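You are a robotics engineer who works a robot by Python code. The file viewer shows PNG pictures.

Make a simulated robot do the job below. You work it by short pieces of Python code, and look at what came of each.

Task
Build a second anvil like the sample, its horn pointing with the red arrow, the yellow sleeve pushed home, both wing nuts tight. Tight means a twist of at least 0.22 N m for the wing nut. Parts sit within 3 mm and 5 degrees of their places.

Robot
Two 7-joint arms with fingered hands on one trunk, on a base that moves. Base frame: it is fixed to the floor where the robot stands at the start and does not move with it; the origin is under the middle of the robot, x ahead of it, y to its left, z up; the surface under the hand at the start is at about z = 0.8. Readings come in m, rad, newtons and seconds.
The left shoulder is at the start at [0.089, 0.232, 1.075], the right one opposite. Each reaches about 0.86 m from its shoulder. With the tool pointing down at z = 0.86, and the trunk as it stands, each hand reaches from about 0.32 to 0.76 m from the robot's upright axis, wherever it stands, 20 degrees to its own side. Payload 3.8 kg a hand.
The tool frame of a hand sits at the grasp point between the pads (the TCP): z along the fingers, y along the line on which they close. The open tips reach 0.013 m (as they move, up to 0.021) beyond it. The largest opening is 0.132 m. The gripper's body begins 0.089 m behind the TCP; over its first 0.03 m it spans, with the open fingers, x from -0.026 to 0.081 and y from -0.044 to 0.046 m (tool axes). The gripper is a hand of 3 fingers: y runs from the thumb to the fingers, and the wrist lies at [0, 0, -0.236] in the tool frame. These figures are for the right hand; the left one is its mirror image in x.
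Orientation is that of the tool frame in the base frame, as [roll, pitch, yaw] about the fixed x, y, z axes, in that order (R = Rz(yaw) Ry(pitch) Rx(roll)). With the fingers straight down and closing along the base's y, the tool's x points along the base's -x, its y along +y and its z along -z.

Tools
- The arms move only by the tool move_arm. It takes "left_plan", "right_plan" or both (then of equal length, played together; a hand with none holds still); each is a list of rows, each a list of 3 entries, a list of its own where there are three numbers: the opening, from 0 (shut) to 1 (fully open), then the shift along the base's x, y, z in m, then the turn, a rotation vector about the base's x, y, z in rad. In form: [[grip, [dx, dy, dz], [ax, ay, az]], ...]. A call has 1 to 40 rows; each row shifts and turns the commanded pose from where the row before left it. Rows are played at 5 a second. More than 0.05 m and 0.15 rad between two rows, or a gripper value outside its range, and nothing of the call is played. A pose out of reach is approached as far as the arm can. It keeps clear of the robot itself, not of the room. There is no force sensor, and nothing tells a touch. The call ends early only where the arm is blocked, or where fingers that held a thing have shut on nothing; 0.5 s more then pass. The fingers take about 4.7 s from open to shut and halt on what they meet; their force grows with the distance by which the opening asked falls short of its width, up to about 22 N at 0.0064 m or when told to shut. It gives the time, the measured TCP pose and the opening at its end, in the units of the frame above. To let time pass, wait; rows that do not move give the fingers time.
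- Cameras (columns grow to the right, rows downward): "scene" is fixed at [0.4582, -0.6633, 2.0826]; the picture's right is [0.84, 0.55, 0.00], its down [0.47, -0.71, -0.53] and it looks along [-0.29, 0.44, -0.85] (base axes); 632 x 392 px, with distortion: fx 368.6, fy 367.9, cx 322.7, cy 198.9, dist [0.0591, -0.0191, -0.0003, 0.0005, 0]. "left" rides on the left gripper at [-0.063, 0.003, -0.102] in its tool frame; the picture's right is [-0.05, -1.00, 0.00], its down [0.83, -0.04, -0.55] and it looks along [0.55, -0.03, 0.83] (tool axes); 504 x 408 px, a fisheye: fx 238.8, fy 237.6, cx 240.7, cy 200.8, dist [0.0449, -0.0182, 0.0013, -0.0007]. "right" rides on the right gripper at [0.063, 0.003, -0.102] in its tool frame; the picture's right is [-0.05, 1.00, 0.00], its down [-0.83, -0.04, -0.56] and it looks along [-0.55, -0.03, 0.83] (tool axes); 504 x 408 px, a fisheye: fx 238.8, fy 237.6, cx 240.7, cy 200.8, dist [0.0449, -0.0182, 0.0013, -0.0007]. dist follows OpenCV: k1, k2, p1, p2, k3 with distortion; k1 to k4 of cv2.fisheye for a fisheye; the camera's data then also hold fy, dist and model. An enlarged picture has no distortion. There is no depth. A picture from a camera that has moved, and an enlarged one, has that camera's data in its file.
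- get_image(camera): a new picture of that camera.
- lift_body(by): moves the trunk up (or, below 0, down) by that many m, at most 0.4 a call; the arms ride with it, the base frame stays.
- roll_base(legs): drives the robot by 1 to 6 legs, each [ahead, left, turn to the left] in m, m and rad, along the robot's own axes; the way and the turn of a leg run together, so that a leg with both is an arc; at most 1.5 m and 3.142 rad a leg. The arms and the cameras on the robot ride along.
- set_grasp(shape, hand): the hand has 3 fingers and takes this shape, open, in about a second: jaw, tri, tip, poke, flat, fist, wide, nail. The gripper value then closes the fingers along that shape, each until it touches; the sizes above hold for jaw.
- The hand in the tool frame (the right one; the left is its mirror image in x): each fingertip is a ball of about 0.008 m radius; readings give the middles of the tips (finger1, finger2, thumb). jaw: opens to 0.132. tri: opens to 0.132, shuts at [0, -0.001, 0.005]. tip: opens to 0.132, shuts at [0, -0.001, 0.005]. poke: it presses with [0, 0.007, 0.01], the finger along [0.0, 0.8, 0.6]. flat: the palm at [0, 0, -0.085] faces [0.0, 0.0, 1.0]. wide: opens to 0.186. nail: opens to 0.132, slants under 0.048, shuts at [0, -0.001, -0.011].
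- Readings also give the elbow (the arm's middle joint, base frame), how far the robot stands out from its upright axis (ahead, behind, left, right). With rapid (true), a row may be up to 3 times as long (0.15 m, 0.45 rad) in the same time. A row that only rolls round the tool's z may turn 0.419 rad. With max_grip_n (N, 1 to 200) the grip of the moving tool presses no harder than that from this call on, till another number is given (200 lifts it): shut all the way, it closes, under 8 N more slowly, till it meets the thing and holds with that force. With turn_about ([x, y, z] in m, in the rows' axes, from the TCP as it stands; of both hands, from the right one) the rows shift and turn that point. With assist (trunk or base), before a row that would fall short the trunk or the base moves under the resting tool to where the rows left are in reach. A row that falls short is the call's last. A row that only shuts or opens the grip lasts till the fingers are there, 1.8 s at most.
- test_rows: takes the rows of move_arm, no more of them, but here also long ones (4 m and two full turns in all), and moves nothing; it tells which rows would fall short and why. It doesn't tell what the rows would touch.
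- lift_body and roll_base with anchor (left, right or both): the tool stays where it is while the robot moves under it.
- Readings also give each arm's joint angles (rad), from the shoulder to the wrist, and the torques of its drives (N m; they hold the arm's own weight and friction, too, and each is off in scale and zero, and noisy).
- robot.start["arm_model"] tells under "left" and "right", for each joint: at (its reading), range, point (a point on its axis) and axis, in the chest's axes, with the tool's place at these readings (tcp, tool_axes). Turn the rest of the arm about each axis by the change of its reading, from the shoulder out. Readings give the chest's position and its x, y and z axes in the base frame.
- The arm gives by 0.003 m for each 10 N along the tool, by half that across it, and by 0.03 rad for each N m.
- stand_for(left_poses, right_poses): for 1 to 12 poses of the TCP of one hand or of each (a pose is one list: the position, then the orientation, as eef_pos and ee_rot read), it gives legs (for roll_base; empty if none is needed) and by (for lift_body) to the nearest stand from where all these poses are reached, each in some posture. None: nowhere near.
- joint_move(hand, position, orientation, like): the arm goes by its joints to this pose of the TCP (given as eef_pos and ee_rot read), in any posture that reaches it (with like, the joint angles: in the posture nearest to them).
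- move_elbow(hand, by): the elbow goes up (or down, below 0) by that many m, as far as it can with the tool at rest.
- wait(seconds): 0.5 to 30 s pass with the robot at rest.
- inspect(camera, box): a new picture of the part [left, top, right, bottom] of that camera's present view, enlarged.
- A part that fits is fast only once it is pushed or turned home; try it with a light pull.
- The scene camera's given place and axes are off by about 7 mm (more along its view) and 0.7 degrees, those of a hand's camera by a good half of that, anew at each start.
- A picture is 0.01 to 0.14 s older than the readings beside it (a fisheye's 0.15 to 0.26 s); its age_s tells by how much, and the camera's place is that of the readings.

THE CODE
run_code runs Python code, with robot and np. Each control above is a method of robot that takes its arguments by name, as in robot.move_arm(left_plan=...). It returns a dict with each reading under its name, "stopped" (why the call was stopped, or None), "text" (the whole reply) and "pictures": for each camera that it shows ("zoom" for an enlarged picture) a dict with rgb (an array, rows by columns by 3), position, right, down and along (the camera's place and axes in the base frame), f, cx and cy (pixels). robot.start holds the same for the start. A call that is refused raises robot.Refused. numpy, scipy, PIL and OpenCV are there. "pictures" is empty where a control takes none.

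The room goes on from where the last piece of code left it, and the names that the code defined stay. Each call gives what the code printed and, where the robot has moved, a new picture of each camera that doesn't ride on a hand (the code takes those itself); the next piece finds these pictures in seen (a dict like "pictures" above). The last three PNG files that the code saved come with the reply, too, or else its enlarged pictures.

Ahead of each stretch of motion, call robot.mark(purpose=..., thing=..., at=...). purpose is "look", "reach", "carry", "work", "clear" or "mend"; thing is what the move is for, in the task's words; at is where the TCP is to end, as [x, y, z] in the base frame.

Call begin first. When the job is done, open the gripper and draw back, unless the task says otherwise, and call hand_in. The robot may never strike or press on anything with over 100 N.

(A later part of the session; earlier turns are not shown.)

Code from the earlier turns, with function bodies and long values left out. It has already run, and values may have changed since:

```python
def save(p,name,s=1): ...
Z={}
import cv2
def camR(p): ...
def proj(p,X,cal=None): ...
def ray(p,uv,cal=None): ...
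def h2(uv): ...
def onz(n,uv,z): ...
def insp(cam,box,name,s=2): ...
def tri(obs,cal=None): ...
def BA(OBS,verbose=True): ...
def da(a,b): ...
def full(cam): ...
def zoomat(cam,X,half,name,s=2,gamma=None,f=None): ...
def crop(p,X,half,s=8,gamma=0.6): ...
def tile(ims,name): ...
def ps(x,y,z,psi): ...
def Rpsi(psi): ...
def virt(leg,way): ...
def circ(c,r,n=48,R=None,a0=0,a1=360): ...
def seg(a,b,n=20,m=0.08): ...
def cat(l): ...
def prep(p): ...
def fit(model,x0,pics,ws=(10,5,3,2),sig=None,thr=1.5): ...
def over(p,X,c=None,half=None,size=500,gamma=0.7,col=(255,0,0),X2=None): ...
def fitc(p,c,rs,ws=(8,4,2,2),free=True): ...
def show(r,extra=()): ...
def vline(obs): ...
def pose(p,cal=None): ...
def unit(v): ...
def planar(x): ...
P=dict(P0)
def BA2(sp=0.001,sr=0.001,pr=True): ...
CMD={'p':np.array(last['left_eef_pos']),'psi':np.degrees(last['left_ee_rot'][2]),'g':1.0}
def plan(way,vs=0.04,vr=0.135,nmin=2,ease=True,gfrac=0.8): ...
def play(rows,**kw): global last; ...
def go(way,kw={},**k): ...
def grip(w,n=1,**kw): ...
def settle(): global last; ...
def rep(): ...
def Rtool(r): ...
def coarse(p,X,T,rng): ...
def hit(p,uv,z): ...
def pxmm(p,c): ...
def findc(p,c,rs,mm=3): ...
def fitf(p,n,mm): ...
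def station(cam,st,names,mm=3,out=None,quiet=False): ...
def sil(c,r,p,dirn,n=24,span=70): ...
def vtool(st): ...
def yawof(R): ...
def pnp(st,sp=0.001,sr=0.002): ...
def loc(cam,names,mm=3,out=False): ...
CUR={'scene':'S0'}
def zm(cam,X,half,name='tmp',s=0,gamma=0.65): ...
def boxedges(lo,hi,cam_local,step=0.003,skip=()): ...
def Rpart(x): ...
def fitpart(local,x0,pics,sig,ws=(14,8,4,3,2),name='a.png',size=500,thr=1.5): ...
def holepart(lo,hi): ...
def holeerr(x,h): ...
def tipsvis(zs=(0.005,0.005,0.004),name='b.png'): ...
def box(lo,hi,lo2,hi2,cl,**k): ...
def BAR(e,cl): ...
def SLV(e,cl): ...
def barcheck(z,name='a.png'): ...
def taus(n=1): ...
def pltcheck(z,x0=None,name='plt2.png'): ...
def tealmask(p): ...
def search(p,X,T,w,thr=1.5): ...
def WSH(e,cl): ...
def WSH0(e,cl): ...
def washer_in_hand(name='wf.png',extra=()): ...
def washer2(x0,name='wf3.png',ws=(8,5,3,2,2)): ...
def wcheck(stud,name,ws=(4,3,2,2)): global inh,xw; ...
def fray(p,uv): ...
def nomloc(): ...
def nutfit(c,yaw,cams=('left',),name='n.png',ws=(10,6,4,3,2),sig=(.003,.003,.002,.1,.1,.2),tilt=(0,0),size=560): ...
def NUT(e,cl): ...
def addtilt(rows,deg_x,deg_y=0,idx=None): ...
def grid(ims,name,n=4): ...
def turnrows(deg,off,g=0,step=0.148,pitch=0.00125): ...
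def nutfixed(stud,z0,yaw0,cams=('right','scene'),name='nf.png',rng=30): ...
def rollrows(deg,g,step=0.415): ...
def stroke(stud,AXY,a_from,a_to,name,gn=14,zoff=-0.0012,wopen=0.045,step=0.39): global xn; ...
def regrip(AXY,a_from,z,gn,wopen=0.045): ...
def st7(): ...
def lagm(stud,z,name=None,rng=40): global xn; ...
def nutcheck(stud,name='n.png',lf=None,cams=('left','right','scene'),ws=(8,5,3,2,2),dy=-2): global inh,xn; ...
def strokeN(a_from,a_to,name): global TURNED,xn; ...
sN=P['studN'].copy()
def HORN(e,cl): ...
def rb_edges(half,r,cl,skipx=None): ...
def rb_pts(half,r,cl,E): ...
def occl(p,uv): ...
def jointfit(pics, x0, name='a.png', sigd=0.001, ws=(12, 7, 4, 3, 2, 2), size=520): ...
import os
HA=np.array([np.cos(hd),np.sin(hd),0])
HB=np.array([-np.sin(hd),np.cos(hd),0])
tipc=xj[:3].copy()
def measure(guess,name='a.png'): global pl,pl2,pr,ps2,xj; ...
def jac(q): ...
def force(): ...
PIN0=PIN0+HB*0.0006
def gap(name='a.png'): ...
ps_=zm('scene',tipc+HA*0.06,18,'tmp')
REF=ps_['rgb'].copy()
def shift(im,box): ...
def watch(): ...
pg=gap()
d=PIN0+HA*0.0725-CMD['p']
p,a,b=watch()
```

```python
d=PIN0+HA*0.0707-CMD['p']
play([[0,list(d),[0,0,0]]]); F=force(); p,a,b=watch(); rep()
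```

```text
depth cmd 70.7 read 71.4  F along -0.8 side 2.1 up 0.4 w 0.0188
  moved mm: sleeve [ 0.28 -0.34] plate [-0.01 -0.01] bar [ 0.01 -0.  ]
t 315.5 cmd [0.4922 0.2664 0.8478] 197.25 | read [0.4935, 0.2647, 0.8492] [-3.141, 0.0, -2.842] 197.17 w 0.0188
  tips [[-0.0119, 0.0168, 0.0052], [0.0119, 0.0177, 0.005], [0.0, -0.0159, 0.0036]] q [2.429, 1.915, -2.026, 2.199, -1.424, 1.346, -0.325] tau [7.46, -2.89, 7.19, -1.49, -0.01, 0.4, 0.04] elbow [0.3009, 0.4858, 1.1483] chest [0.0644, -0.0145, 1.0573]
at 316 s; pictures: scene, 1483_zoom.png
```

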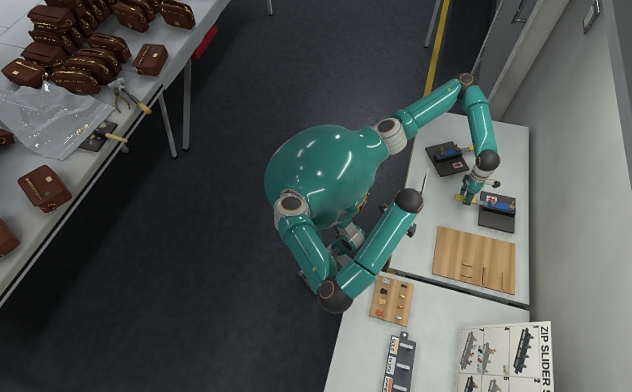

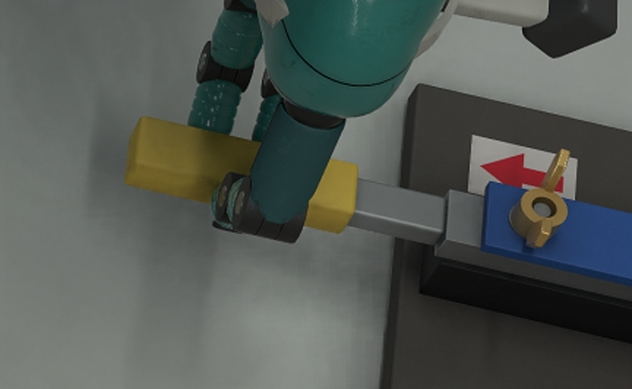

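```python
p,a,b=watch()
print([k for k in P.keys()]); print(list(Z.keys()))
for k in ['sar1','sar2','sar3','sar4','ar1','ar2','ar3','ar4','studN']: print(k,P[k])
sm=np.mean([P['sar%d'%i] for i in (1,2,3,4)],0)
q_=zm('scene',sm+[0,0,0.03],35,'tmp'); save(q_,'a.png',2)
save(full('right'),'b.png',2); save(full('left'),'c.png',2)
```

```text
moved mm: sleeve [ 0.28 -0.34] plate [-0.01 -0.01] bar [ 0.01 -0.  ]
['blkA', 'blkB', 'barE', 'barI', 'bluN', 'bluF', 'nut1', 'nut2', 'w1', 'w2', 'brd1', 'brd2', 'brd3', 'brd4', 'studF', 'studN', 'studFb', 'studNb', 'bs1', 'bs2', 'bs3', 'bs4', 'ar1', 'ar2', 'ar3', 'ar4', 'sb1', 'sb2', 'sb3', 'sb4', 'sar1', 'sar2', 'sar3', 'sar4', 'snutH', 'snutT', 'sbl1', 'sbl2', 'sbl3', 'sbl4', 'blc1', 'blc2', 'blc3', 'blc4', 'brc1', 'brc2', 'brc3', 'brc4', 'hrn1', 'hrn2', 'bu1', 'bu2', 'bu3', 'bu4', 'w3', 'nutF']
['sample', 'base', 'parts', 'left0', 'right0', 'L_sample', 'L_parts', 'L_base', 'R_parts', 'S_p1', 'S_p2', 'R_sign', 'R_s', 'L_s', 'S_s', 'L_sign', 'S_slv', 'R_slv', 'tmp', 'L_nT', 'R_w2', 'S_wall', 'S0_full', 'S0_blkA', 'S0_blkB', 'S0_barE', 'S0_barI', 'S0_bluN', 'S0_bluF', 'S0_nut1', 'S0_nut2', 'S0_w1', 'S0_w2', 'S0_studN', 'S0_studF', 'L0_full', 'L0_blkA', 'L0_blkB', 'L0_barE', 'L0_barI', 'L0_bluN', 'L0_bluF', 'L0_nut1', 'L0_nut2', 'L0_w1', 'L0_w2', 'L0_studN', 'R0_full', 'R0_blkA', 'R0_blkB', 'R0_barE', 'R0_barI', 'R0_bluN', 'R0_bluF', 'R0_nut1', 'R0_nut2', 'R0_w1', 'R0_w2', 'L_wall', 'S0_ar1', 'S0_ar2', 'S0_ar3', 'S0_ar4', 'S0_sar1', 'S0_sar2', 'S0_sar3', 'S0_sar4', 'L1_full', 'L1_blkA', 'L1_blkB', 'L1_barE', 'L1_barI', 'L1_bluN', 'L1_bluF', 'L1_nut1', 'L1_nut2', 'L1_w1', 'L1_w2', 'L1_studN', 'L1_studF', 'L1_ar1', 'L1_ar2', 'L1_ar3', 'L1_ar4', 'L1_sar1', 'L1_sar2', 'L1_sar3', 'L1_sar4', 'R1_full', 'R1_studN', 'R1_studF', 'R1_w1', 'R1_blkB',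 'R1_nut1', 'R1_ar1', 'R1_ar2', 'R1_ar3', 'R1_ar4', 'L2_full', 'L2_blkA', 'L2_blkB', 'L2_barE', 'L2_barI', 'L2_bluN', 'L2_bluF', 'L2_nut1', 'L2_nut2', 'L2_w1', 'L2_w2', 'L2_studN', 'L2_studF', 'L2_ar1', 'L2_ar2', 'L2_ar3', 'L2_ar4', 'L2_sar1', 'L2_sar2', 'L2_sar3', 'L2_sar4', 'L3_full', 'L3_blkA', 'L3_blkB', 'L3_barE', 'L3_barI', 'L3_bluN', 'L3_bluF', 'L3_nut2', 'L3_w1', 'L3_w2', 'a', 'L4_full', 'L4_barE', 'L4_barI', 'L4_bluN', 'L4_w1', 'L4_w2', 'b', 'L5_full', 'L5_bluN', 'L5_bluF', 'L5_barI', 'L5_nut1', 'L5_nut2', 'L5_ar2', 'L5_ar3', 'R2_full', 'R2_ar1', 'R2_ar2', 'R2_ar3', 'R2_ar4', 'R2_w1', 'L6_full', 'L6_bluN', 'L6_bluF', 'L6_barI', 'L6_nut1', 'L6_ar2', 'L6_ar3', 'R3_full', 'R3_ar1', 'R3_ar2', 'R3_ar4', 'R3_w1', 'L7_full', 'L7_bluN', 'L7_bluF', 'L7_barI', 'L7_nut1', 'L7_ar2', 'R4_full', 'R4_ar1', 'R4_ar2', 'R4_ar3', 'R4_ar4', 'R4_w1', 'R4_studN', 'th_right', 'th_scene', 'L8_full', 'L8_bluN', 'L8_bluF', 'L8_barI', 'L8_barE', 'L8_nut2', 'L8_slv', 'L9_full', 'L9_bluF', 'L9_nut2', 'L9_w1', 'L9_nut1', 'L10_full', 'L10_bluN', 'L10_bluF', 'L10_w2', 'L10_ar1', 'L10_ar4', 'L10_sar1', 'R5_full', 'R5_ar4', 'R5_w1', 'R5_studF', 'L11_full', 'L11_bluN', 'L11_bluF', 'L11_w2', 'L11_ar1', 'L11_ar4', 'L11_sar1', 'R6_full', 'R6_ar4', 'R6_w1', 'L12_full', 'L12_bluN', 'L12_bluF', 'L12_w2', 'L12_ar1', 'L12_ar4', 'L12_sar1', 'R7_full', 'R7_ar4', 'R7_w1', 'L12_studN', 'L12_studF', 'L13_full', 'L13_bluN', 'L13_bluF', 'L13_w2', 'L13_nut1', 'L13_nut2', 'L13_studN', 'L13_studF', 'R8_full', 'R8_ar1', 'R8_ar2', 'R8_w1', 'R8_studN', 'R8_studF', 'th_left', 'L14_full', 'L14_bluN', 'L14_bluF', 'L14_w2', 'L14_nut1', 'L14_nut2', 'L14_studF', 'L15_full', 'L15_bluN', 'L15_bluF', 'L15_nut2', 'L16_full', 'L16_bluN', 'L16_bluF', 'L16_nut2', 's', 'l2', 'L17_full', 'L17_w2', 'L17_nut2', 'L17_studF', 'L18_full',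 'L18_w2', 'L18_ar1', 'L18_ar4', 'L18_sar1', 'R9_full', 'R9_ar1', 'R9_w1', 'L19_full', 'L19_w2', 'L19_ar1', 'L19_ar4', 'L20_full', 'L20_w2', 'L20_ar1', 'L20_ar4', 'L20_studN', 'L20_studF', 'R10_full', 'R10_ar1', 'R10_w1', 'R10_studN', 'L21_full', 'L21_w2', 'L21_w1', 'L21_nut1', 'L21_nut2', 'L21_studF', 'w', 'S_now', 'L22_full', 'L22_w3', 'L22_w1', 'L22_nut1', 'L22_nut2', 'L23_full', 'L23_w3', 'L23_w1', 'L23_nut1', 'L23_nut2', 'L24_full', 'L24_w1', 'L24_nut1', 'L24_nut2', 'L25_full', 'L25_studN', 'L25_ar1', 'L25_ar2', 'L25_ar3', 'L25_ar4', 'L25_nut1', 'R11_full', 'R11_ar1', 'R11_w1', 'R11_studN', 'L26_full', 'L26_studN', 'L26_ar1', 'L26_ar2', 'L26_ar3', 'L26_ar4', 'L26_nut1', 'R12_full', 'R12_ar1', 'R12_w1', 'R12_studN', 'L27_full', 'L27_studN', 'L27_ar2', 'L27_ar3', 'L27_ar4', 'L27_nut1', 'L27_studF', 'R13_full', 'R13_ar1', 'R13_w1', 'R13_studN', 'L28_full', 'L28_w1', 'L28_nut1', 'L28_nut2', 'R14_full', 'R14_ar1', 'R14_studF', 'R14_studN', 'r', 'L29_full', 'L29_w1', 'L29_nut2', 'L30_full', 'L30_nut1', 'L30_nut2', 'L31_full', 'L31_studF', 'L31_ar1', 'L31_ar2', 'L31_ar3', 'L31_ar4', 'L31_nut1', 'R15_full', 'R15_ar1', 'R15_studF', 'R15_studN', 'L32_full', 'L32_studF', 'L32_ar1', 'L32_ar2', 'L32_ar3', 'L32_ar4', 'L32_nut1', 'R16_full', 'R16_ar1', 'R16_studF', 'R16_studN', 'L33_full', 'L33_studF', 'L33_ar1', 'L33_ar2', 'L33_ar3', 'L33_ar4', 'L33_nut1', 'R17_full', 'R17_ar1', 'R17_studF', 'R17_studN', 'L34_full', 'L34_studF', 'L34_ar1', 'L34_ar2', 'L34_ar3', 'L34_ar4', 'L34_nut1', 'R18_full', 'R18_ar1', 'R18_studF', 'R18_studN', 'L35_full', 'L35_nut1', 'L35_nut2', 'R19_full', 'R19_ar1', 'R19_studF', 'R19_studN', 'L36_full', 'L36_nut1', 'L37_full', 'L38_full', 'L38_studN', 'L38_ar1', 'L38_ar2', 'L38_ar3', 'L38_ar4', 'R20_full', 'R20_ar1', 'R20_ar2', 'R20_studN', 'L39_full', 'L39_studN',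 'L39_ar1', 'L39_ar2', 'L39_ar3', 'L39_ar4', 'R21_full', 'R21_ar1', 'R21_ar2', 'R21_studN', 'L40_full', 'L40_studN', 'L40_ar1', 'L40_ar2', 'L40_ar3', 'L40_ar4', 'R22_full', 'R22_ar1', 'R22_ar2', 'R22_studN', 'L41_full', 'L41_studN', 'L41_ar1', 'L41_ar2', 'L41_ar3', 'L41_ar4', 'R23_full', 'R23_ar1', 'R23_ar2', 'R23_studN', 'R24_full', 'R24_ar1', 'R24_ar2', 'R24_studN', 'L42_full', 'L42_studN', 'L42_ar1', 'L42_ar2', 'L42_ar3', 'L42_ar4', 'R25_full', 'R25_ar1', 'R25_ar2', 'R25_studN', 'L43_full', 'L43_studN', 'L43_ar1', 'L43_ar2', 'L43_ar3', 'L43_ar4', 'L44_full', 'L44_studN', 'L44_ar1', 'L44_ar2', 'L44_sar1', 'L44_sar4', 'R26_full', 'R26_ar1', 'R26_ar2', 'R26_studN', 'R27_full', 'R27_ar1', 'R27_ar2', 'R27_studN', 'R28_full', 'R28_ar1', 'R28_ar2', 'R28_studN', 'R29_full', 'R29_ar1', 'R29_ar2', 'R29_studN', 'R30_full', 'R30_ar1', 'R30_ar2', 'R30_studN', 'L45_full', 'L45_studN', 'L45_ar1', 'L45_ar2', 'L45_sar1', 'L45_sar4', 'R31_full', 'R31_ar1', 'R31_ar2', 'R31_studN', 'L46_full', 'L46_studN', 'L46_ar1', 'L46_ar2', 'L46_ar3', 'L46_ar4', 'R32_full', 'R32_ar1', 'R32_ar2', 'R32_studN', 'L47_full', 'L48_full', 'L49_full', 'L50_full', 'L51_full', 'L52_full', 'L52_studN', 'L52_ar1', 'L52_ar2', 'L52_sar1', 'L52_sar4', 'R33_full', 'R33_ar1', 'R33_ar2', 'R33_studN', 'R34_full', 'R34_ar1', 'R34_ar2', 'R34_studN', 'L53_full', 'L53_nut2', 'L53_studN', 'L53_nutF', 'L54_full', 'L54_nut2', 'L55_full', 'L56_full', 'L56_nutF', 'L56_ar1', 'L56_ar2', 'L56_ar3', 'L56_sar1', 'L56_sar4', 'R35_full', 'R35_ar1', 'R35_ar2', 'R35_nutF', 'L57_full', 'L57_nutF', 'L57_ar1', 'L57_ar2', 'L57_ar3', 'L57_sar1', 'L57_sar4', 'R36_full', 'R36_ar1', 'R36_ar2', 'R36_nutF', 'L58_full', 'L58_nutF', 'L58_ar1', 'L58_ar2', 'L58_ar3', 'L58_sar1', 'L58_sar4', 'R37_full', 'R37_ar1', 'R37_ar2', 'R37_nutF', 'L59_full', 'L59_ar1',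 'L59_ar2', 'L59_sar1', 'L59_sar4', 'L59_nutF', 'R38_full', 'R38_ar1', 'R38_ar2', 'L60_full', 'L60_nutF', 'L60_ar1', 'L60_ar2', 'L60_ar3', 'L60_ar4', 'R39_full', 'R39_ar1', 'R39_ar2', 'R40_full', 'R40_ar1', 'R40_ar2', 'R41_full', 'R41_ar1', 'R41_ar2', 'R42_full', 'R42_ar1', 'R42_ar2', 'R43_full', 'R43_ar1', 'R43_ar2', 'R44_full', 'R44_ar1', 'R44_ar2', 'R45_full', 'R45_ar1', 'R45_ar2', 'L61_full', 'a.png', 'b.png', 'R46_full', 'R46_ar1', 'R46_ar2', 'L62_full', 'L63_full', 'L64_full', 'c.png', 'L65_full', 'R47_full', 'R47_ar1', 'R47_ar2', 'R47_nutF', 'R48_full', 'R48_ar1', 'R48_ar2', 'R48_nutF', 'L66_full', 'R49_full', 'R49_ar1', 'R49_ar2', 'R49_nutF', 'L67_full', 'L68_full', 'R50_full', 'R50_ar1', 'R50_ar2', 'R50_nutF', 'L69_full', 'L70_full', 'L71_full']
sar1 [0.4296 0.4377 0.8163]
sar2 [0.41   0.4549 0.8163]
sar3 [0.3849 0.4262 0.8162]
sar4 [0.4046 0.4091 0.8162]
ar1 [0.562  0.3508 0.8162]
ar2 [0.5985 0.3615 0.8163]
ar3 [0.6058 0.3366 0.8163]
ar4 [0.5694 0.3259 0.8163]
studN [0.5898 0.2955 0.8639]
at 316 s; pictures: a.png, b.png, c.png
```

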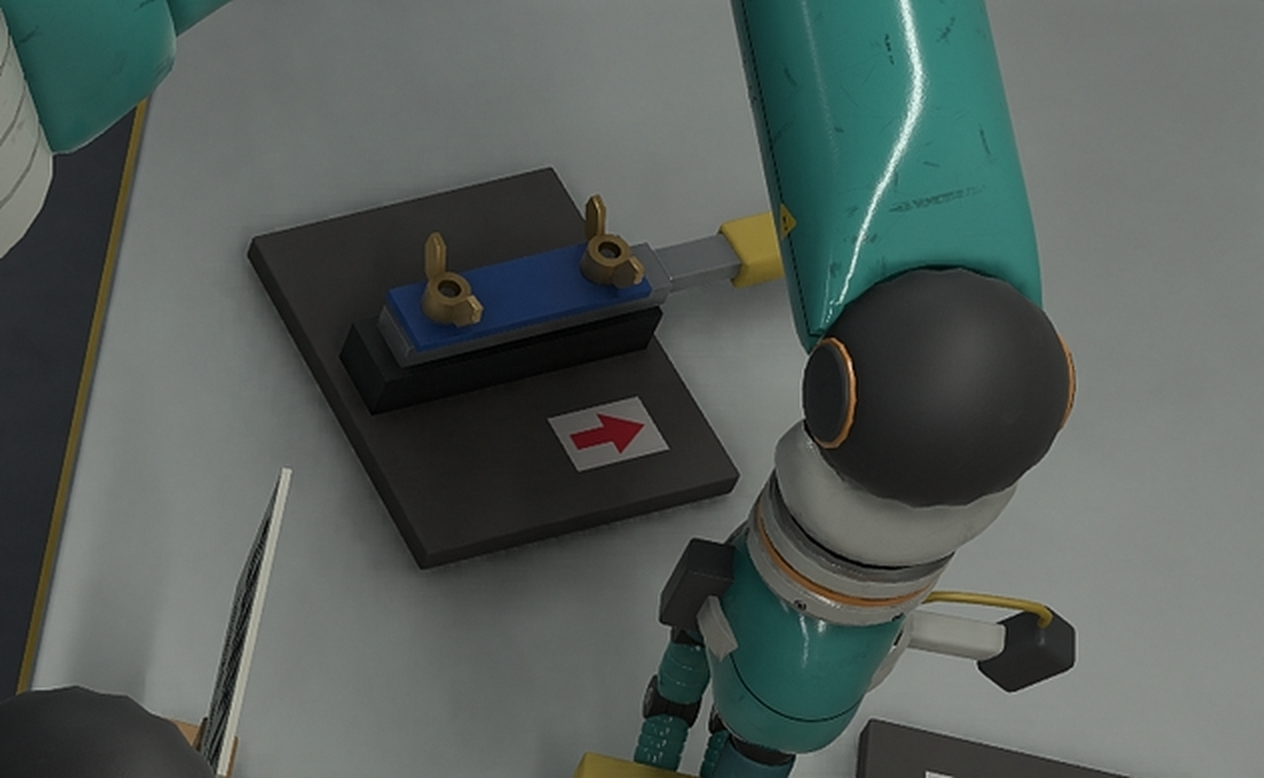

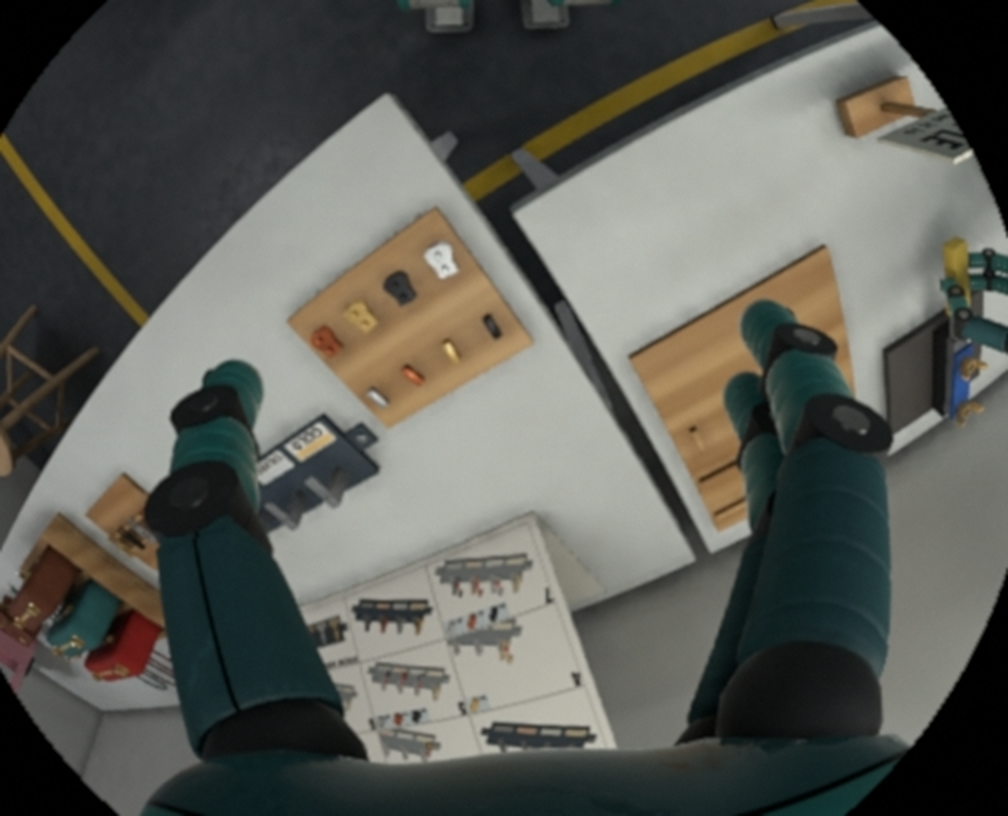

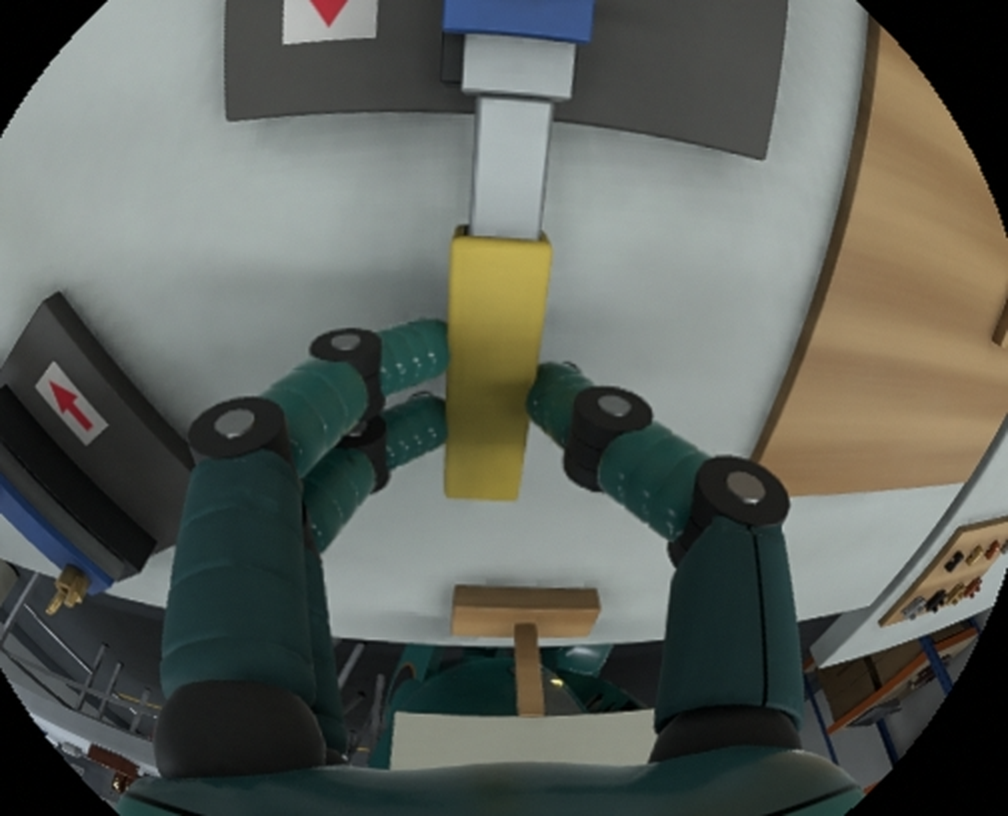

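```python
sa=unit(np.r_[(P['snutH']-P['snutT'])[:2],0]); so=P['snutH'].copy(); print(so,sa,np.linalg.norm(P['snutH']-P['snutT']))
qs=zm('scene',np.r_[so[:2],0.85]+sa*0.03,12,'tmp')
qm=zm('scene',np.r_[sN[:2],0.85]-HA*0.03,12,'tmp')
def rect(p,o,a,z=0.8495,s0=-0.015,s1=0.075,w=0.022,k=12000):
    b=np.array([-a[1],a[0],0]); S,W_=np.meshgrid(np.arange(s0,s1,1/k),np.arange(w,-w,-1/k))
    X=np.r_[o[:2],z]+S.reshape(-1,1)*a+W_.reshape(-1,1)*b; uv=proj(p,X).reshape(*S.shape,2).astype(np.float32)
    im=cv2.remap(p['rgb'],uv[...,0],uv[...,1],cv2.INTER_CUBIC); im=(255*(im/255.)**0.7).astype(np.uint8)
    for s in np.arange(0,s1,0.005):
        u=int((s-s0)*k); im[:14 if round(s*1000)%10==0 else 7,u]=(255,0,0); c_=im.shape[0]//2; im[c_-3:c_+3,u]=(255,0,0)
    return im
save({'rgb':np.vstack([rect(qs,so,sa),rect(qm,sN,-HA)])},'a.png')
```

```text
[0.3745 0.4695 0.8678] [0.6581 0.7529 0.    ] 0.06577627971679259
at 316 s; pictures: a.png
```

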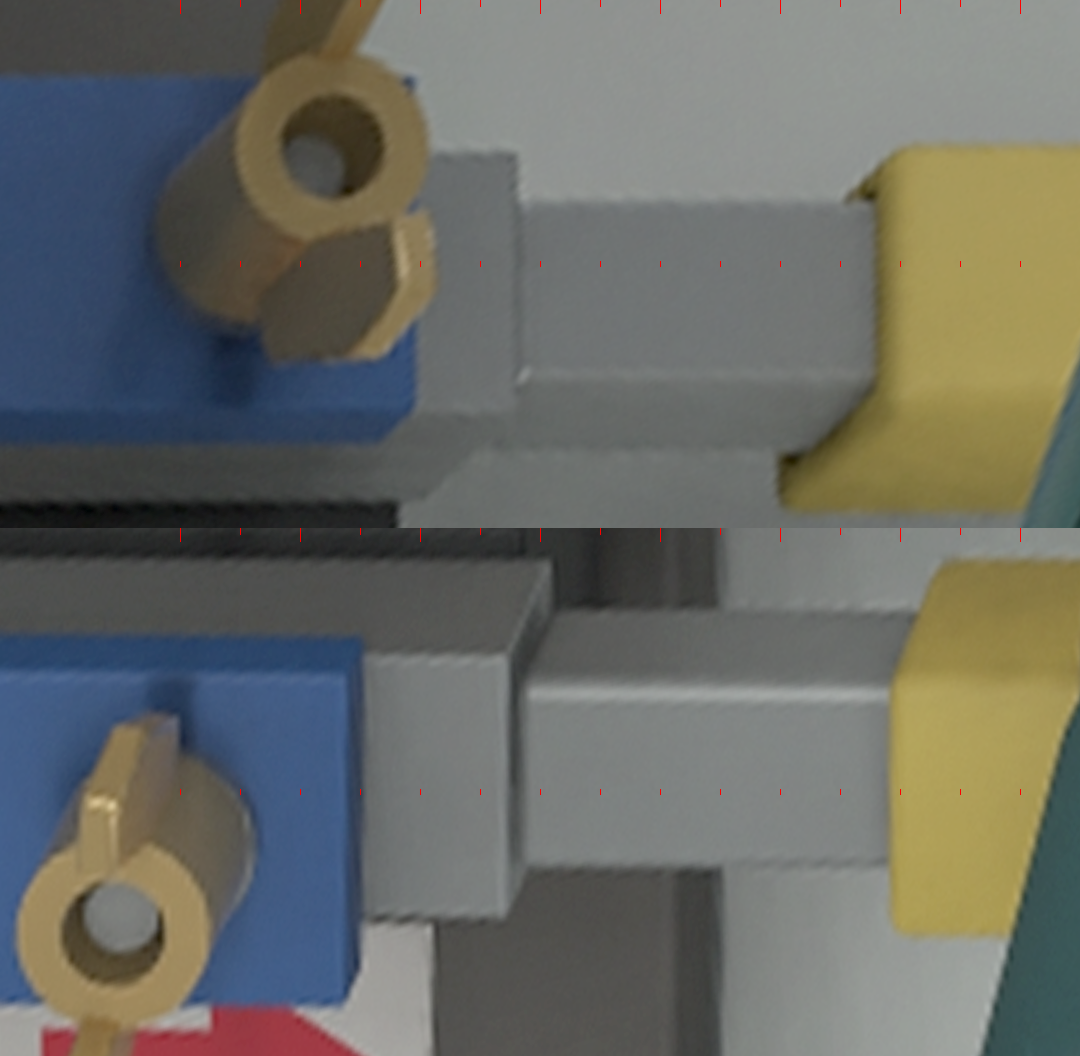

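```python
PG78=pg
nomloc(); vt,Rt=vtool(CUR['left'])
pz=zm('left',tipc+HA*0.074+[0,0,0.005],30,'tmp'); save(pz,'a.png',2)
pgn=zm('left',np.r_[vt[:2],0.848]+HA*0.035,125,'tmp')
def cr(p): return cv2.resize(p['rgb'][255:325,185:280],None,fx=8,fy=8,interpolation=cv2.INTER_CUBIC)
save({'rgb':np.hstack([cr(PG78),cr(pgn)])},'b.png')
print({k:v for k,v in p.items() if k not in('rgb',)})
print({k:v for k,v in pz.items() if k not in('rgb',)})
```

```text
{'position': array([ 0.4582, -0.6633,  2.0826]), 'right': array([0.8365, 0.548 , 0.    ]), 'down': array([ 0.4653, -0.7104, -0.528 ]), 'along': array([-0.2893,  0.4417, -0.8492]), 'f': 4004.3, 'cx': -1290.0, 'cy': 171.8, 'age_s': 0.094, 'cam': 'scene', 'st': 'S0'}
{'position': array([0.5519, 0.2883, 0.951 ]), 'right': array([ 0.3454, -0.9384,  0.0027]), 'down': array([-0.7812, -0.286 ,  0.5549]), 'along': array([-0.5199, -0.1938, -0.8319]), 'f': 1729.4, 'cx': 170.1, 'cy': 924.3, 'age_s': 0.187, 'cam': 'left', 'st': 'L72'}
at 316 s; pictures: a.png, b.png
```

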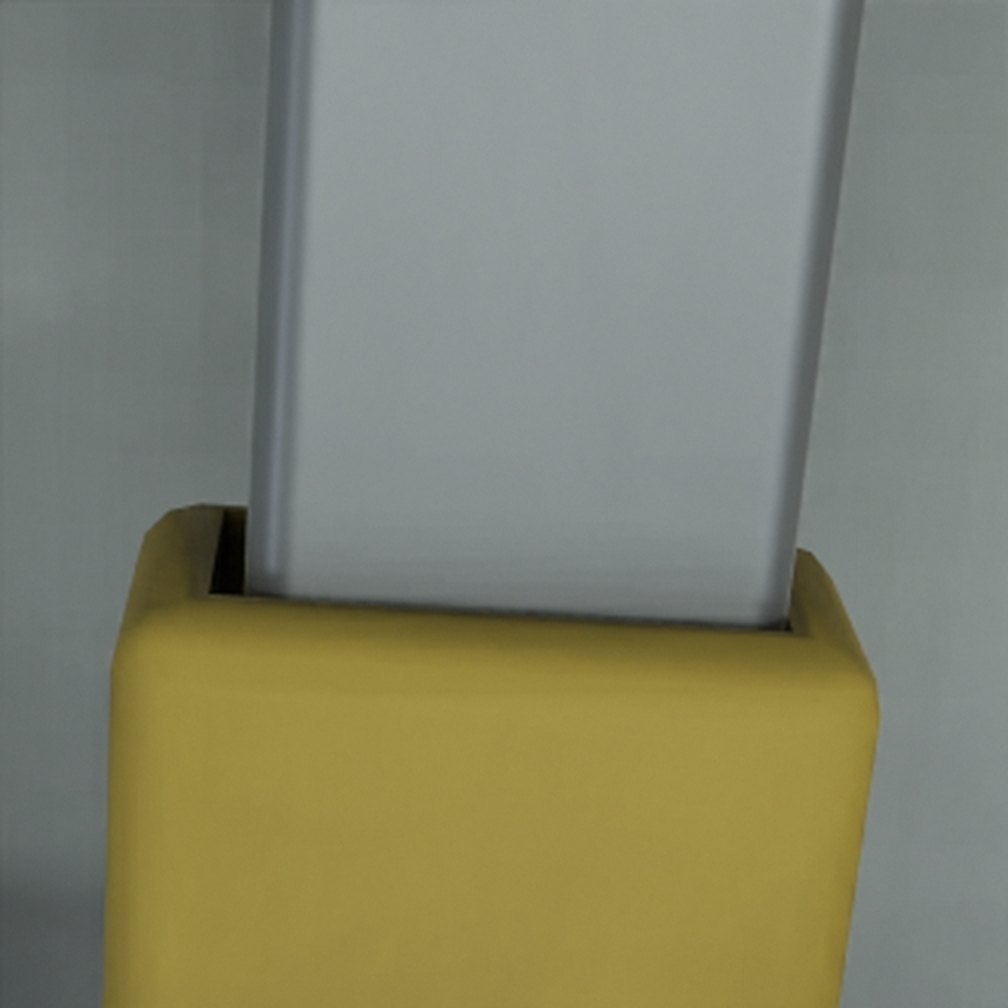

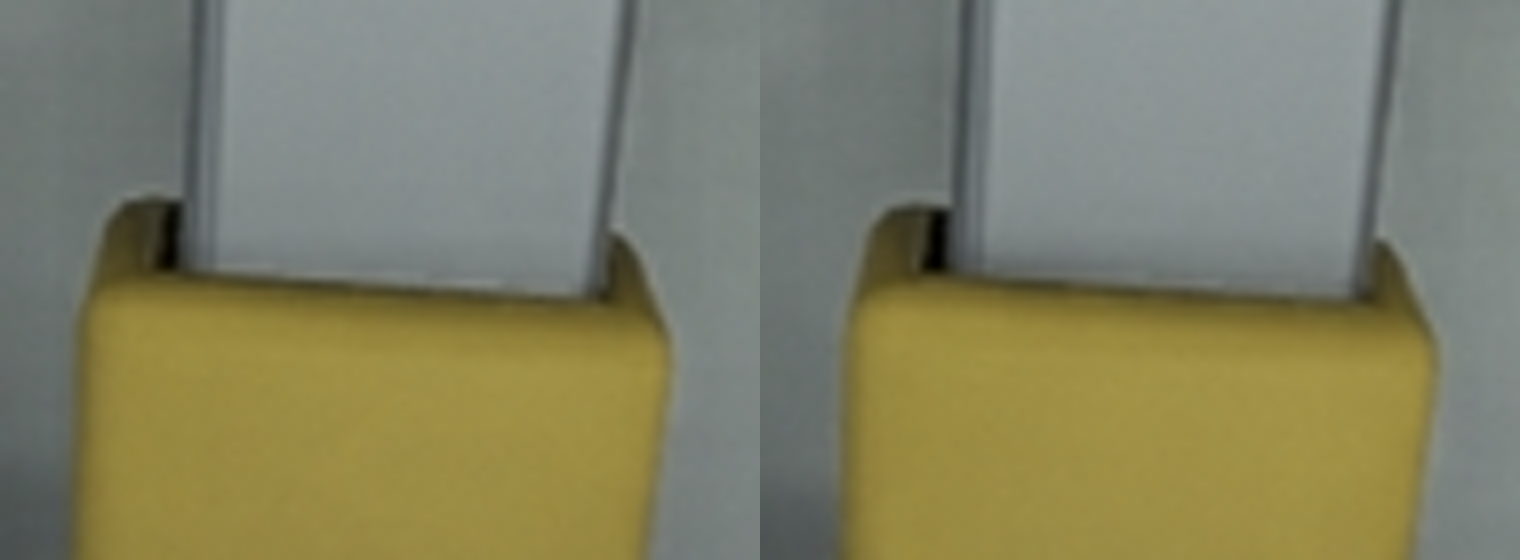

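```python
PIN0=PIN0-HB*0.0006+[0,0,-0.0003]
robot.mark(purpose='work',thing='yellow sleeve (press home again)',at=[float(v) for v in PIN0+HA*0.074])
def axial(deps,g=0):
    rows=[];p_=CMD['p'].copy()
    for dep in deps:
        t=PIN0+HA*dep/1000; rows.append([g,list(t-p_),[0,0,0]]); p_=t
    play(rows)
axial([67,61,57,57,60,65,69,72,75,78,81,84,86]); F=force(); p,a,b=watch()
if np.linalg.norm(b)<0.7 and F<27:
    axial([88.5,91,91]); F=force(); p,a,b=watch()
rep(); save(p,'b.png',2); pg=gap()
```

```text
depth cmd 86.0 read 77.9  F along 17.3 side -0.3 up 2.9 w 0.0188
  moved mm: sleeve [5.03 0.7 ] plate [2.78 0.54] bar [2.73 0.52]
t 318.5 cmd [0.507  0.2703 0.8475] 197.25 | read [0.4991, 0.2686, 0.8485] [3.138, -0.014, -2.843] 197.11 w 0.0188
  tips [[-0.0119, 0.0168, 0.0052], [0.0119, 0.0177, 0.005], [0.0, -0.0159, 0.0036]] q [2.403, 1.894, -2.011, 2.155, -1.401, 1.342, -0.354] tau [12.6, -3.01, 10.81, -7.28, -3.72, -1.64, -0.02] elbow [0.3056, 0.4819, 1.1492] chest [0.0641, -0.0143, 1.058]
at 318 s; pictures: scene, b.png, a.png
```

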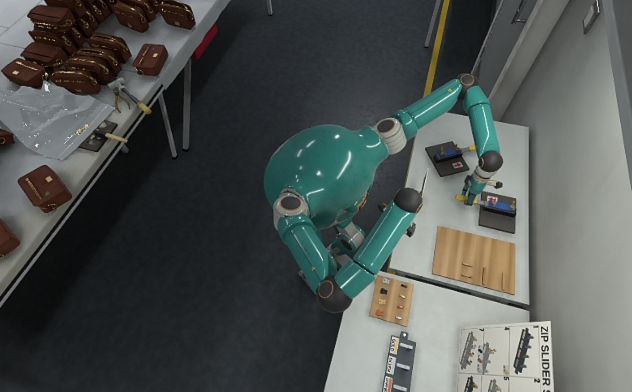

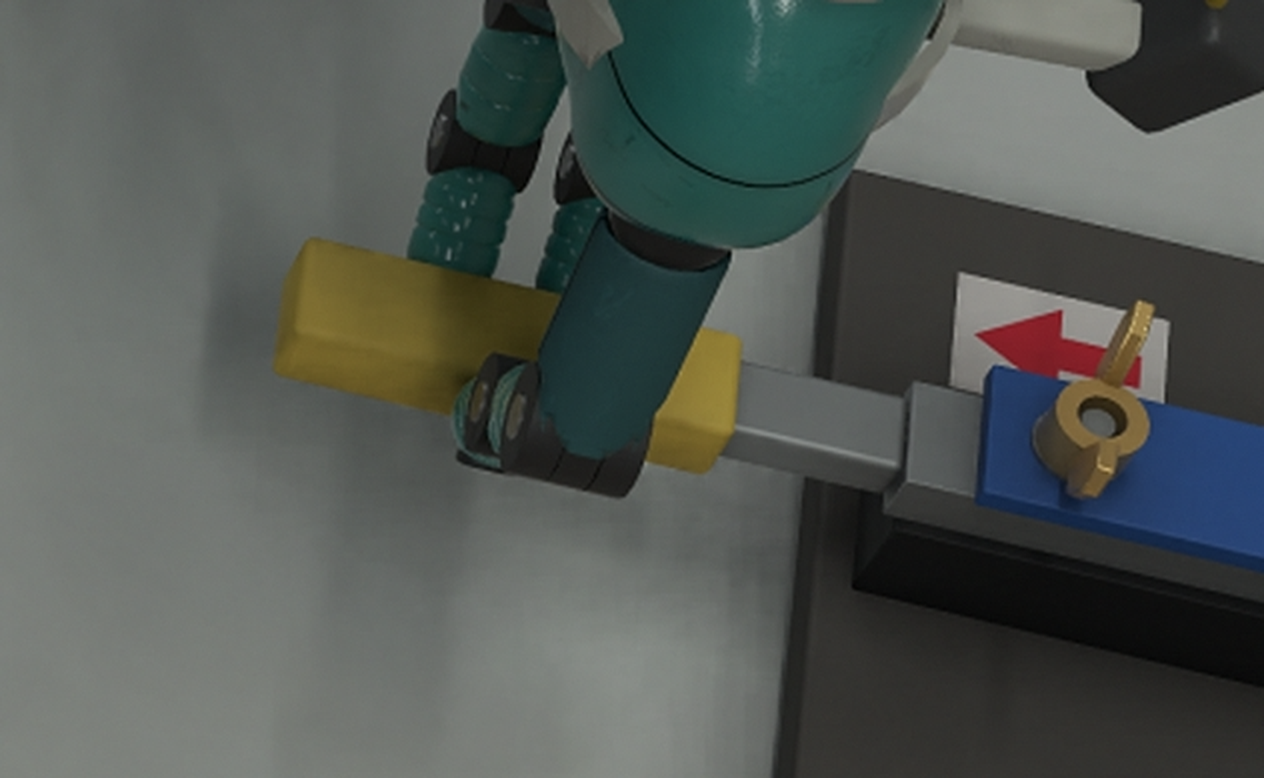

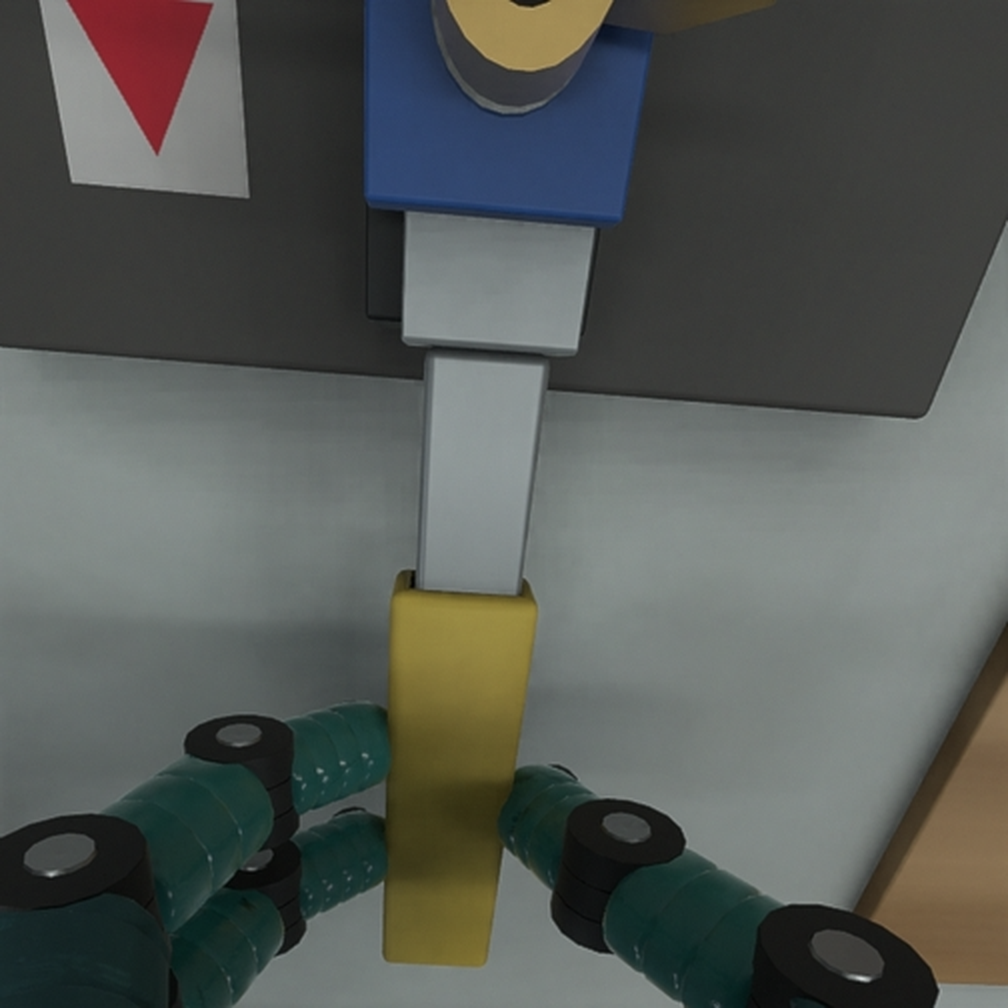

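```python
end=np.array([0.495,0.245,1.0])
robot.mark(purpose='clear',thing='yellow sleeve',at=[float(v) for v in end])
axial([82.5,79.5]); F=force()
grip(0.04)
p1=CMD['p'].copy()
go([(p1+[0,0,0.03],CMD['psi'],0.055),(end,CMD['psi'],0.085)]); settle(); rep()
p,a,b=watch(); print('sleeve rel bar',a-shift(p['rgb'],(425,180,580,280)))
q_=zm('scene',np.array([0.52,0.37,0.84]),62,'tmp'); save(q_,'a.png',2)
loc_=nomloc(); save(full('left'),'b.png',2)
pr=zm('right',np.r_[sN[:2],0.85]-HA*0.01,22,'tmp'); save(pr,'c.png',2)
```

```text
depth cmd 79.5 read 77.1  F along 6.3 side -0.2 up 3.1 w 0.0188
t 322.6 cmd [0.495 0.245 1.   ] 197.25 | read [0.4952, 0.2423, 1.0009] [-3.139, 0.0, -2.841] 197.22 w 0.0831
  tips [[-0.0108, 0.0504, 0.0064], [0.0117, 0.0494, 0.006], [-0.0002, -0.0512, 0.0038]] q [2.578, 1.845, -1.689, 2.054, -1.15, 1.751, -0.281] tau [8.73, -5.53, 7.3, -2.76, -0.02, -0.13, 0.0] elbow [0.3134, 0.4713, 1.174] chest [0.0634, -0.0129, 1.0568]
  moved mm: sleeve [5.1  0.62] plate [2.86 0.58] bar [2.77 0.42]
sleeve rel bar [2.33 0.2 ]
at 323 s; pictures: scene, a.png, b.png, c.png
```

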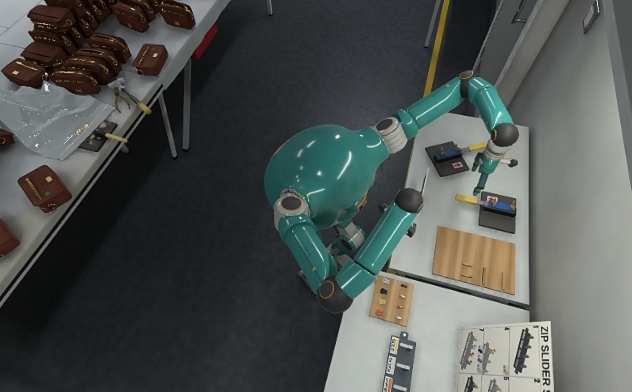

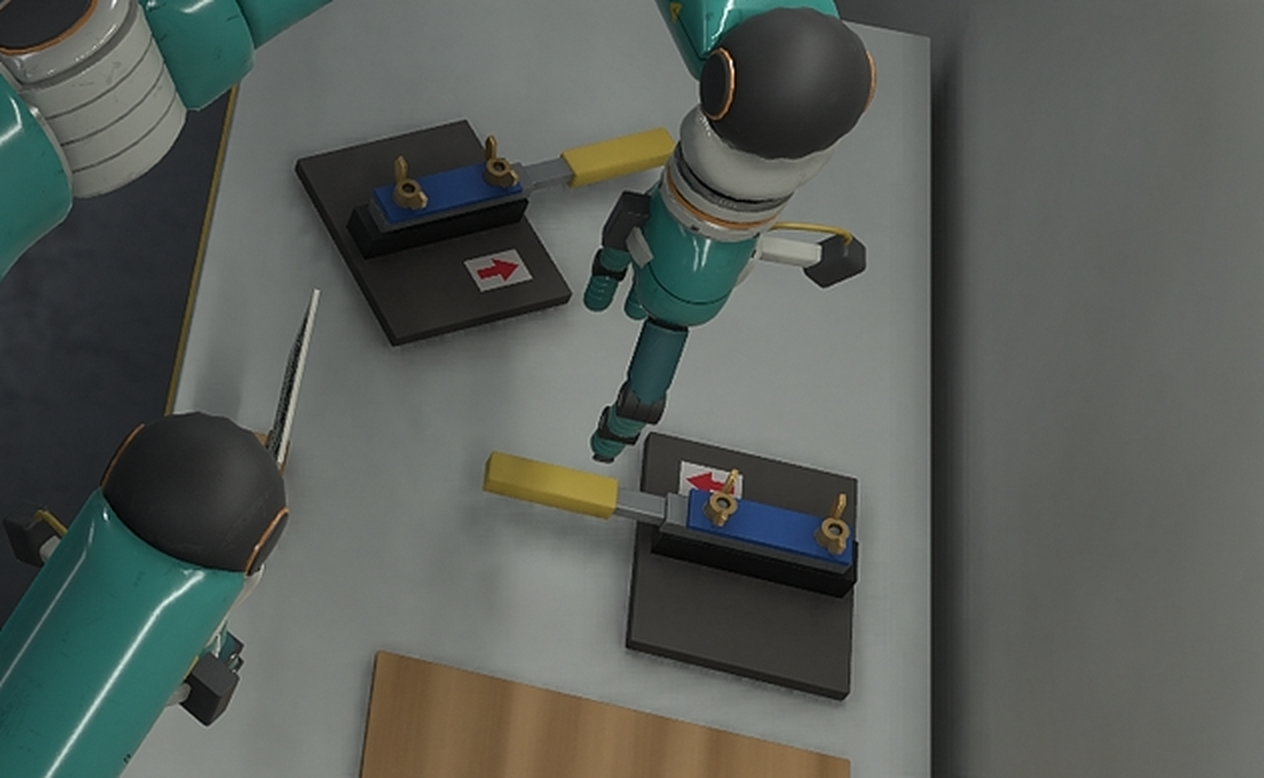

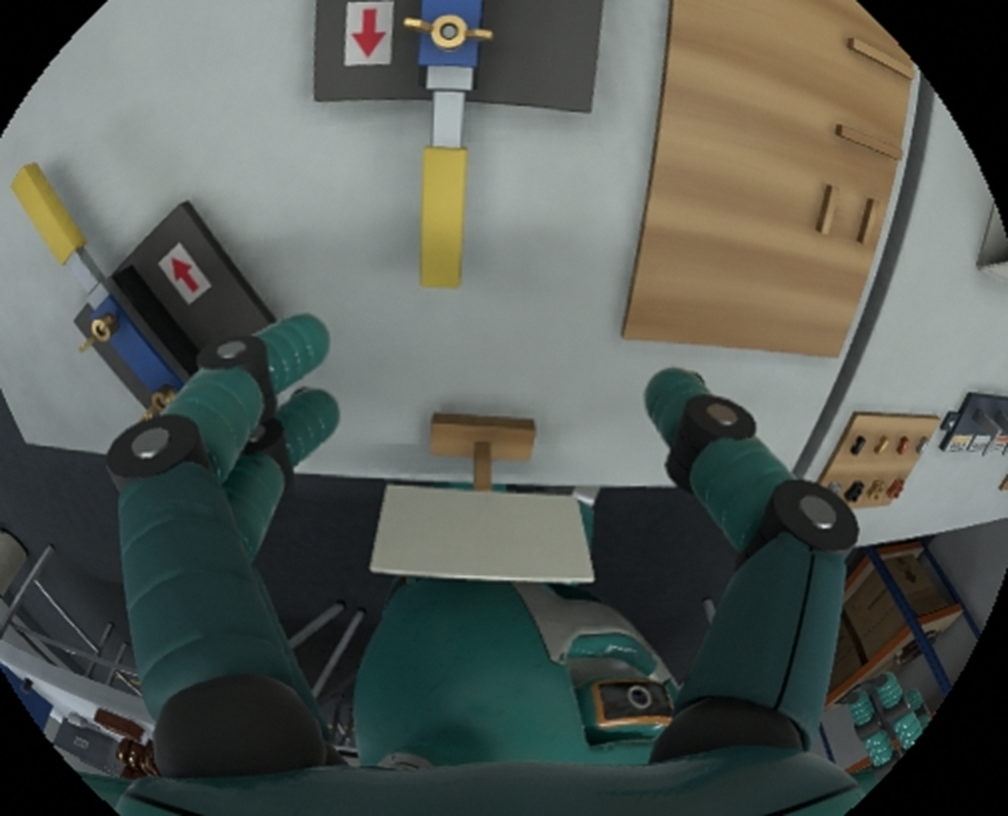

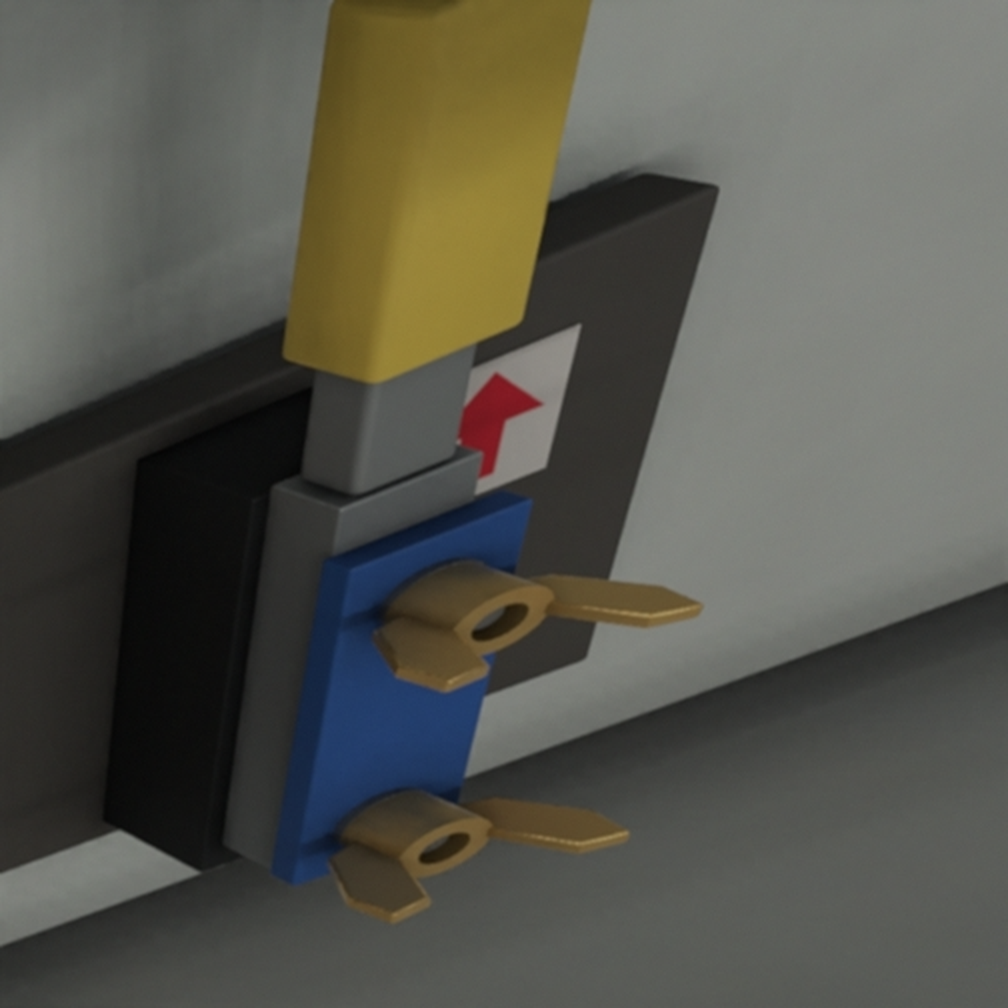

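```python
sh_=HA*0.0029
qs=zm('scene',np.r_[so[:2],0.85]+sa*0.02,26,'tmp'); qm=zm('scene',np.r_[sN[:2],0.85]-HA*0.02,28,'tmp')
save({'rgb':np.vstack([rect(qs,so,sa,s0=-0.105,s1=0.15,w=0.04,k=5500),rect(qm,sN+sh_,-HA,s0=-0.105,s1=0.15,w=0.04,k=5500)])},'a.png')
qs=zm('scene',np.r_[so[:2],0.85]+sa*0.03,12,'tmp'); qm=zm('scene',np.r_[sN[:2],0.85]-HA*0.03,12,'tmp')
save({'rgb':np.vstack([rect(qs,so,sa),rect(qm,sN+sh_,-HA)])},'b.png')
for k in ['studN','studF','nutF','ar1','ar2','ar3','ar4']: P[k]=P[k]+sh_
loc('right',['ar1','ar2','nutF'])
nutfixed('studN',0.866,96,name='t1.png',rng=15); nutfixed('studF',0.8662,105,name='t1.png',rng=15)
try: os.remove('t1.png')
except: pass
s0=robot.start['pictures']['scene']['rgb']; s1=robot.get_image(camera='scene')['pictures']['scene']['rgb']
save({'rgb':cv2.resize(np.hstack([s0[100:,320:570],s1[100:,320:570]]),None,fx=3,fy=3,interpolation=cv2.INTER_CUBIC)},'c.png')
```

```text
pnp R51 3 [ 0.04 -0.05  0.59 -0.43 -0.72  0.99] max 0.7
fit [0.5922 0.296  0.8666] rpy [ 0.53 -0.43 99.54] extra [] (0.42, 250, 339)
  gap to washer -0.13 mm, heading 99.5
fit [0.6552 0.3144 0.8667] rpy [  0.17  -0.19 108.75] extra [] (0.34, 266, 352)
  gap to washer -0.00 mm, heading 108.8
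at 323 s; pictures: a.png, b.png, c.png
```

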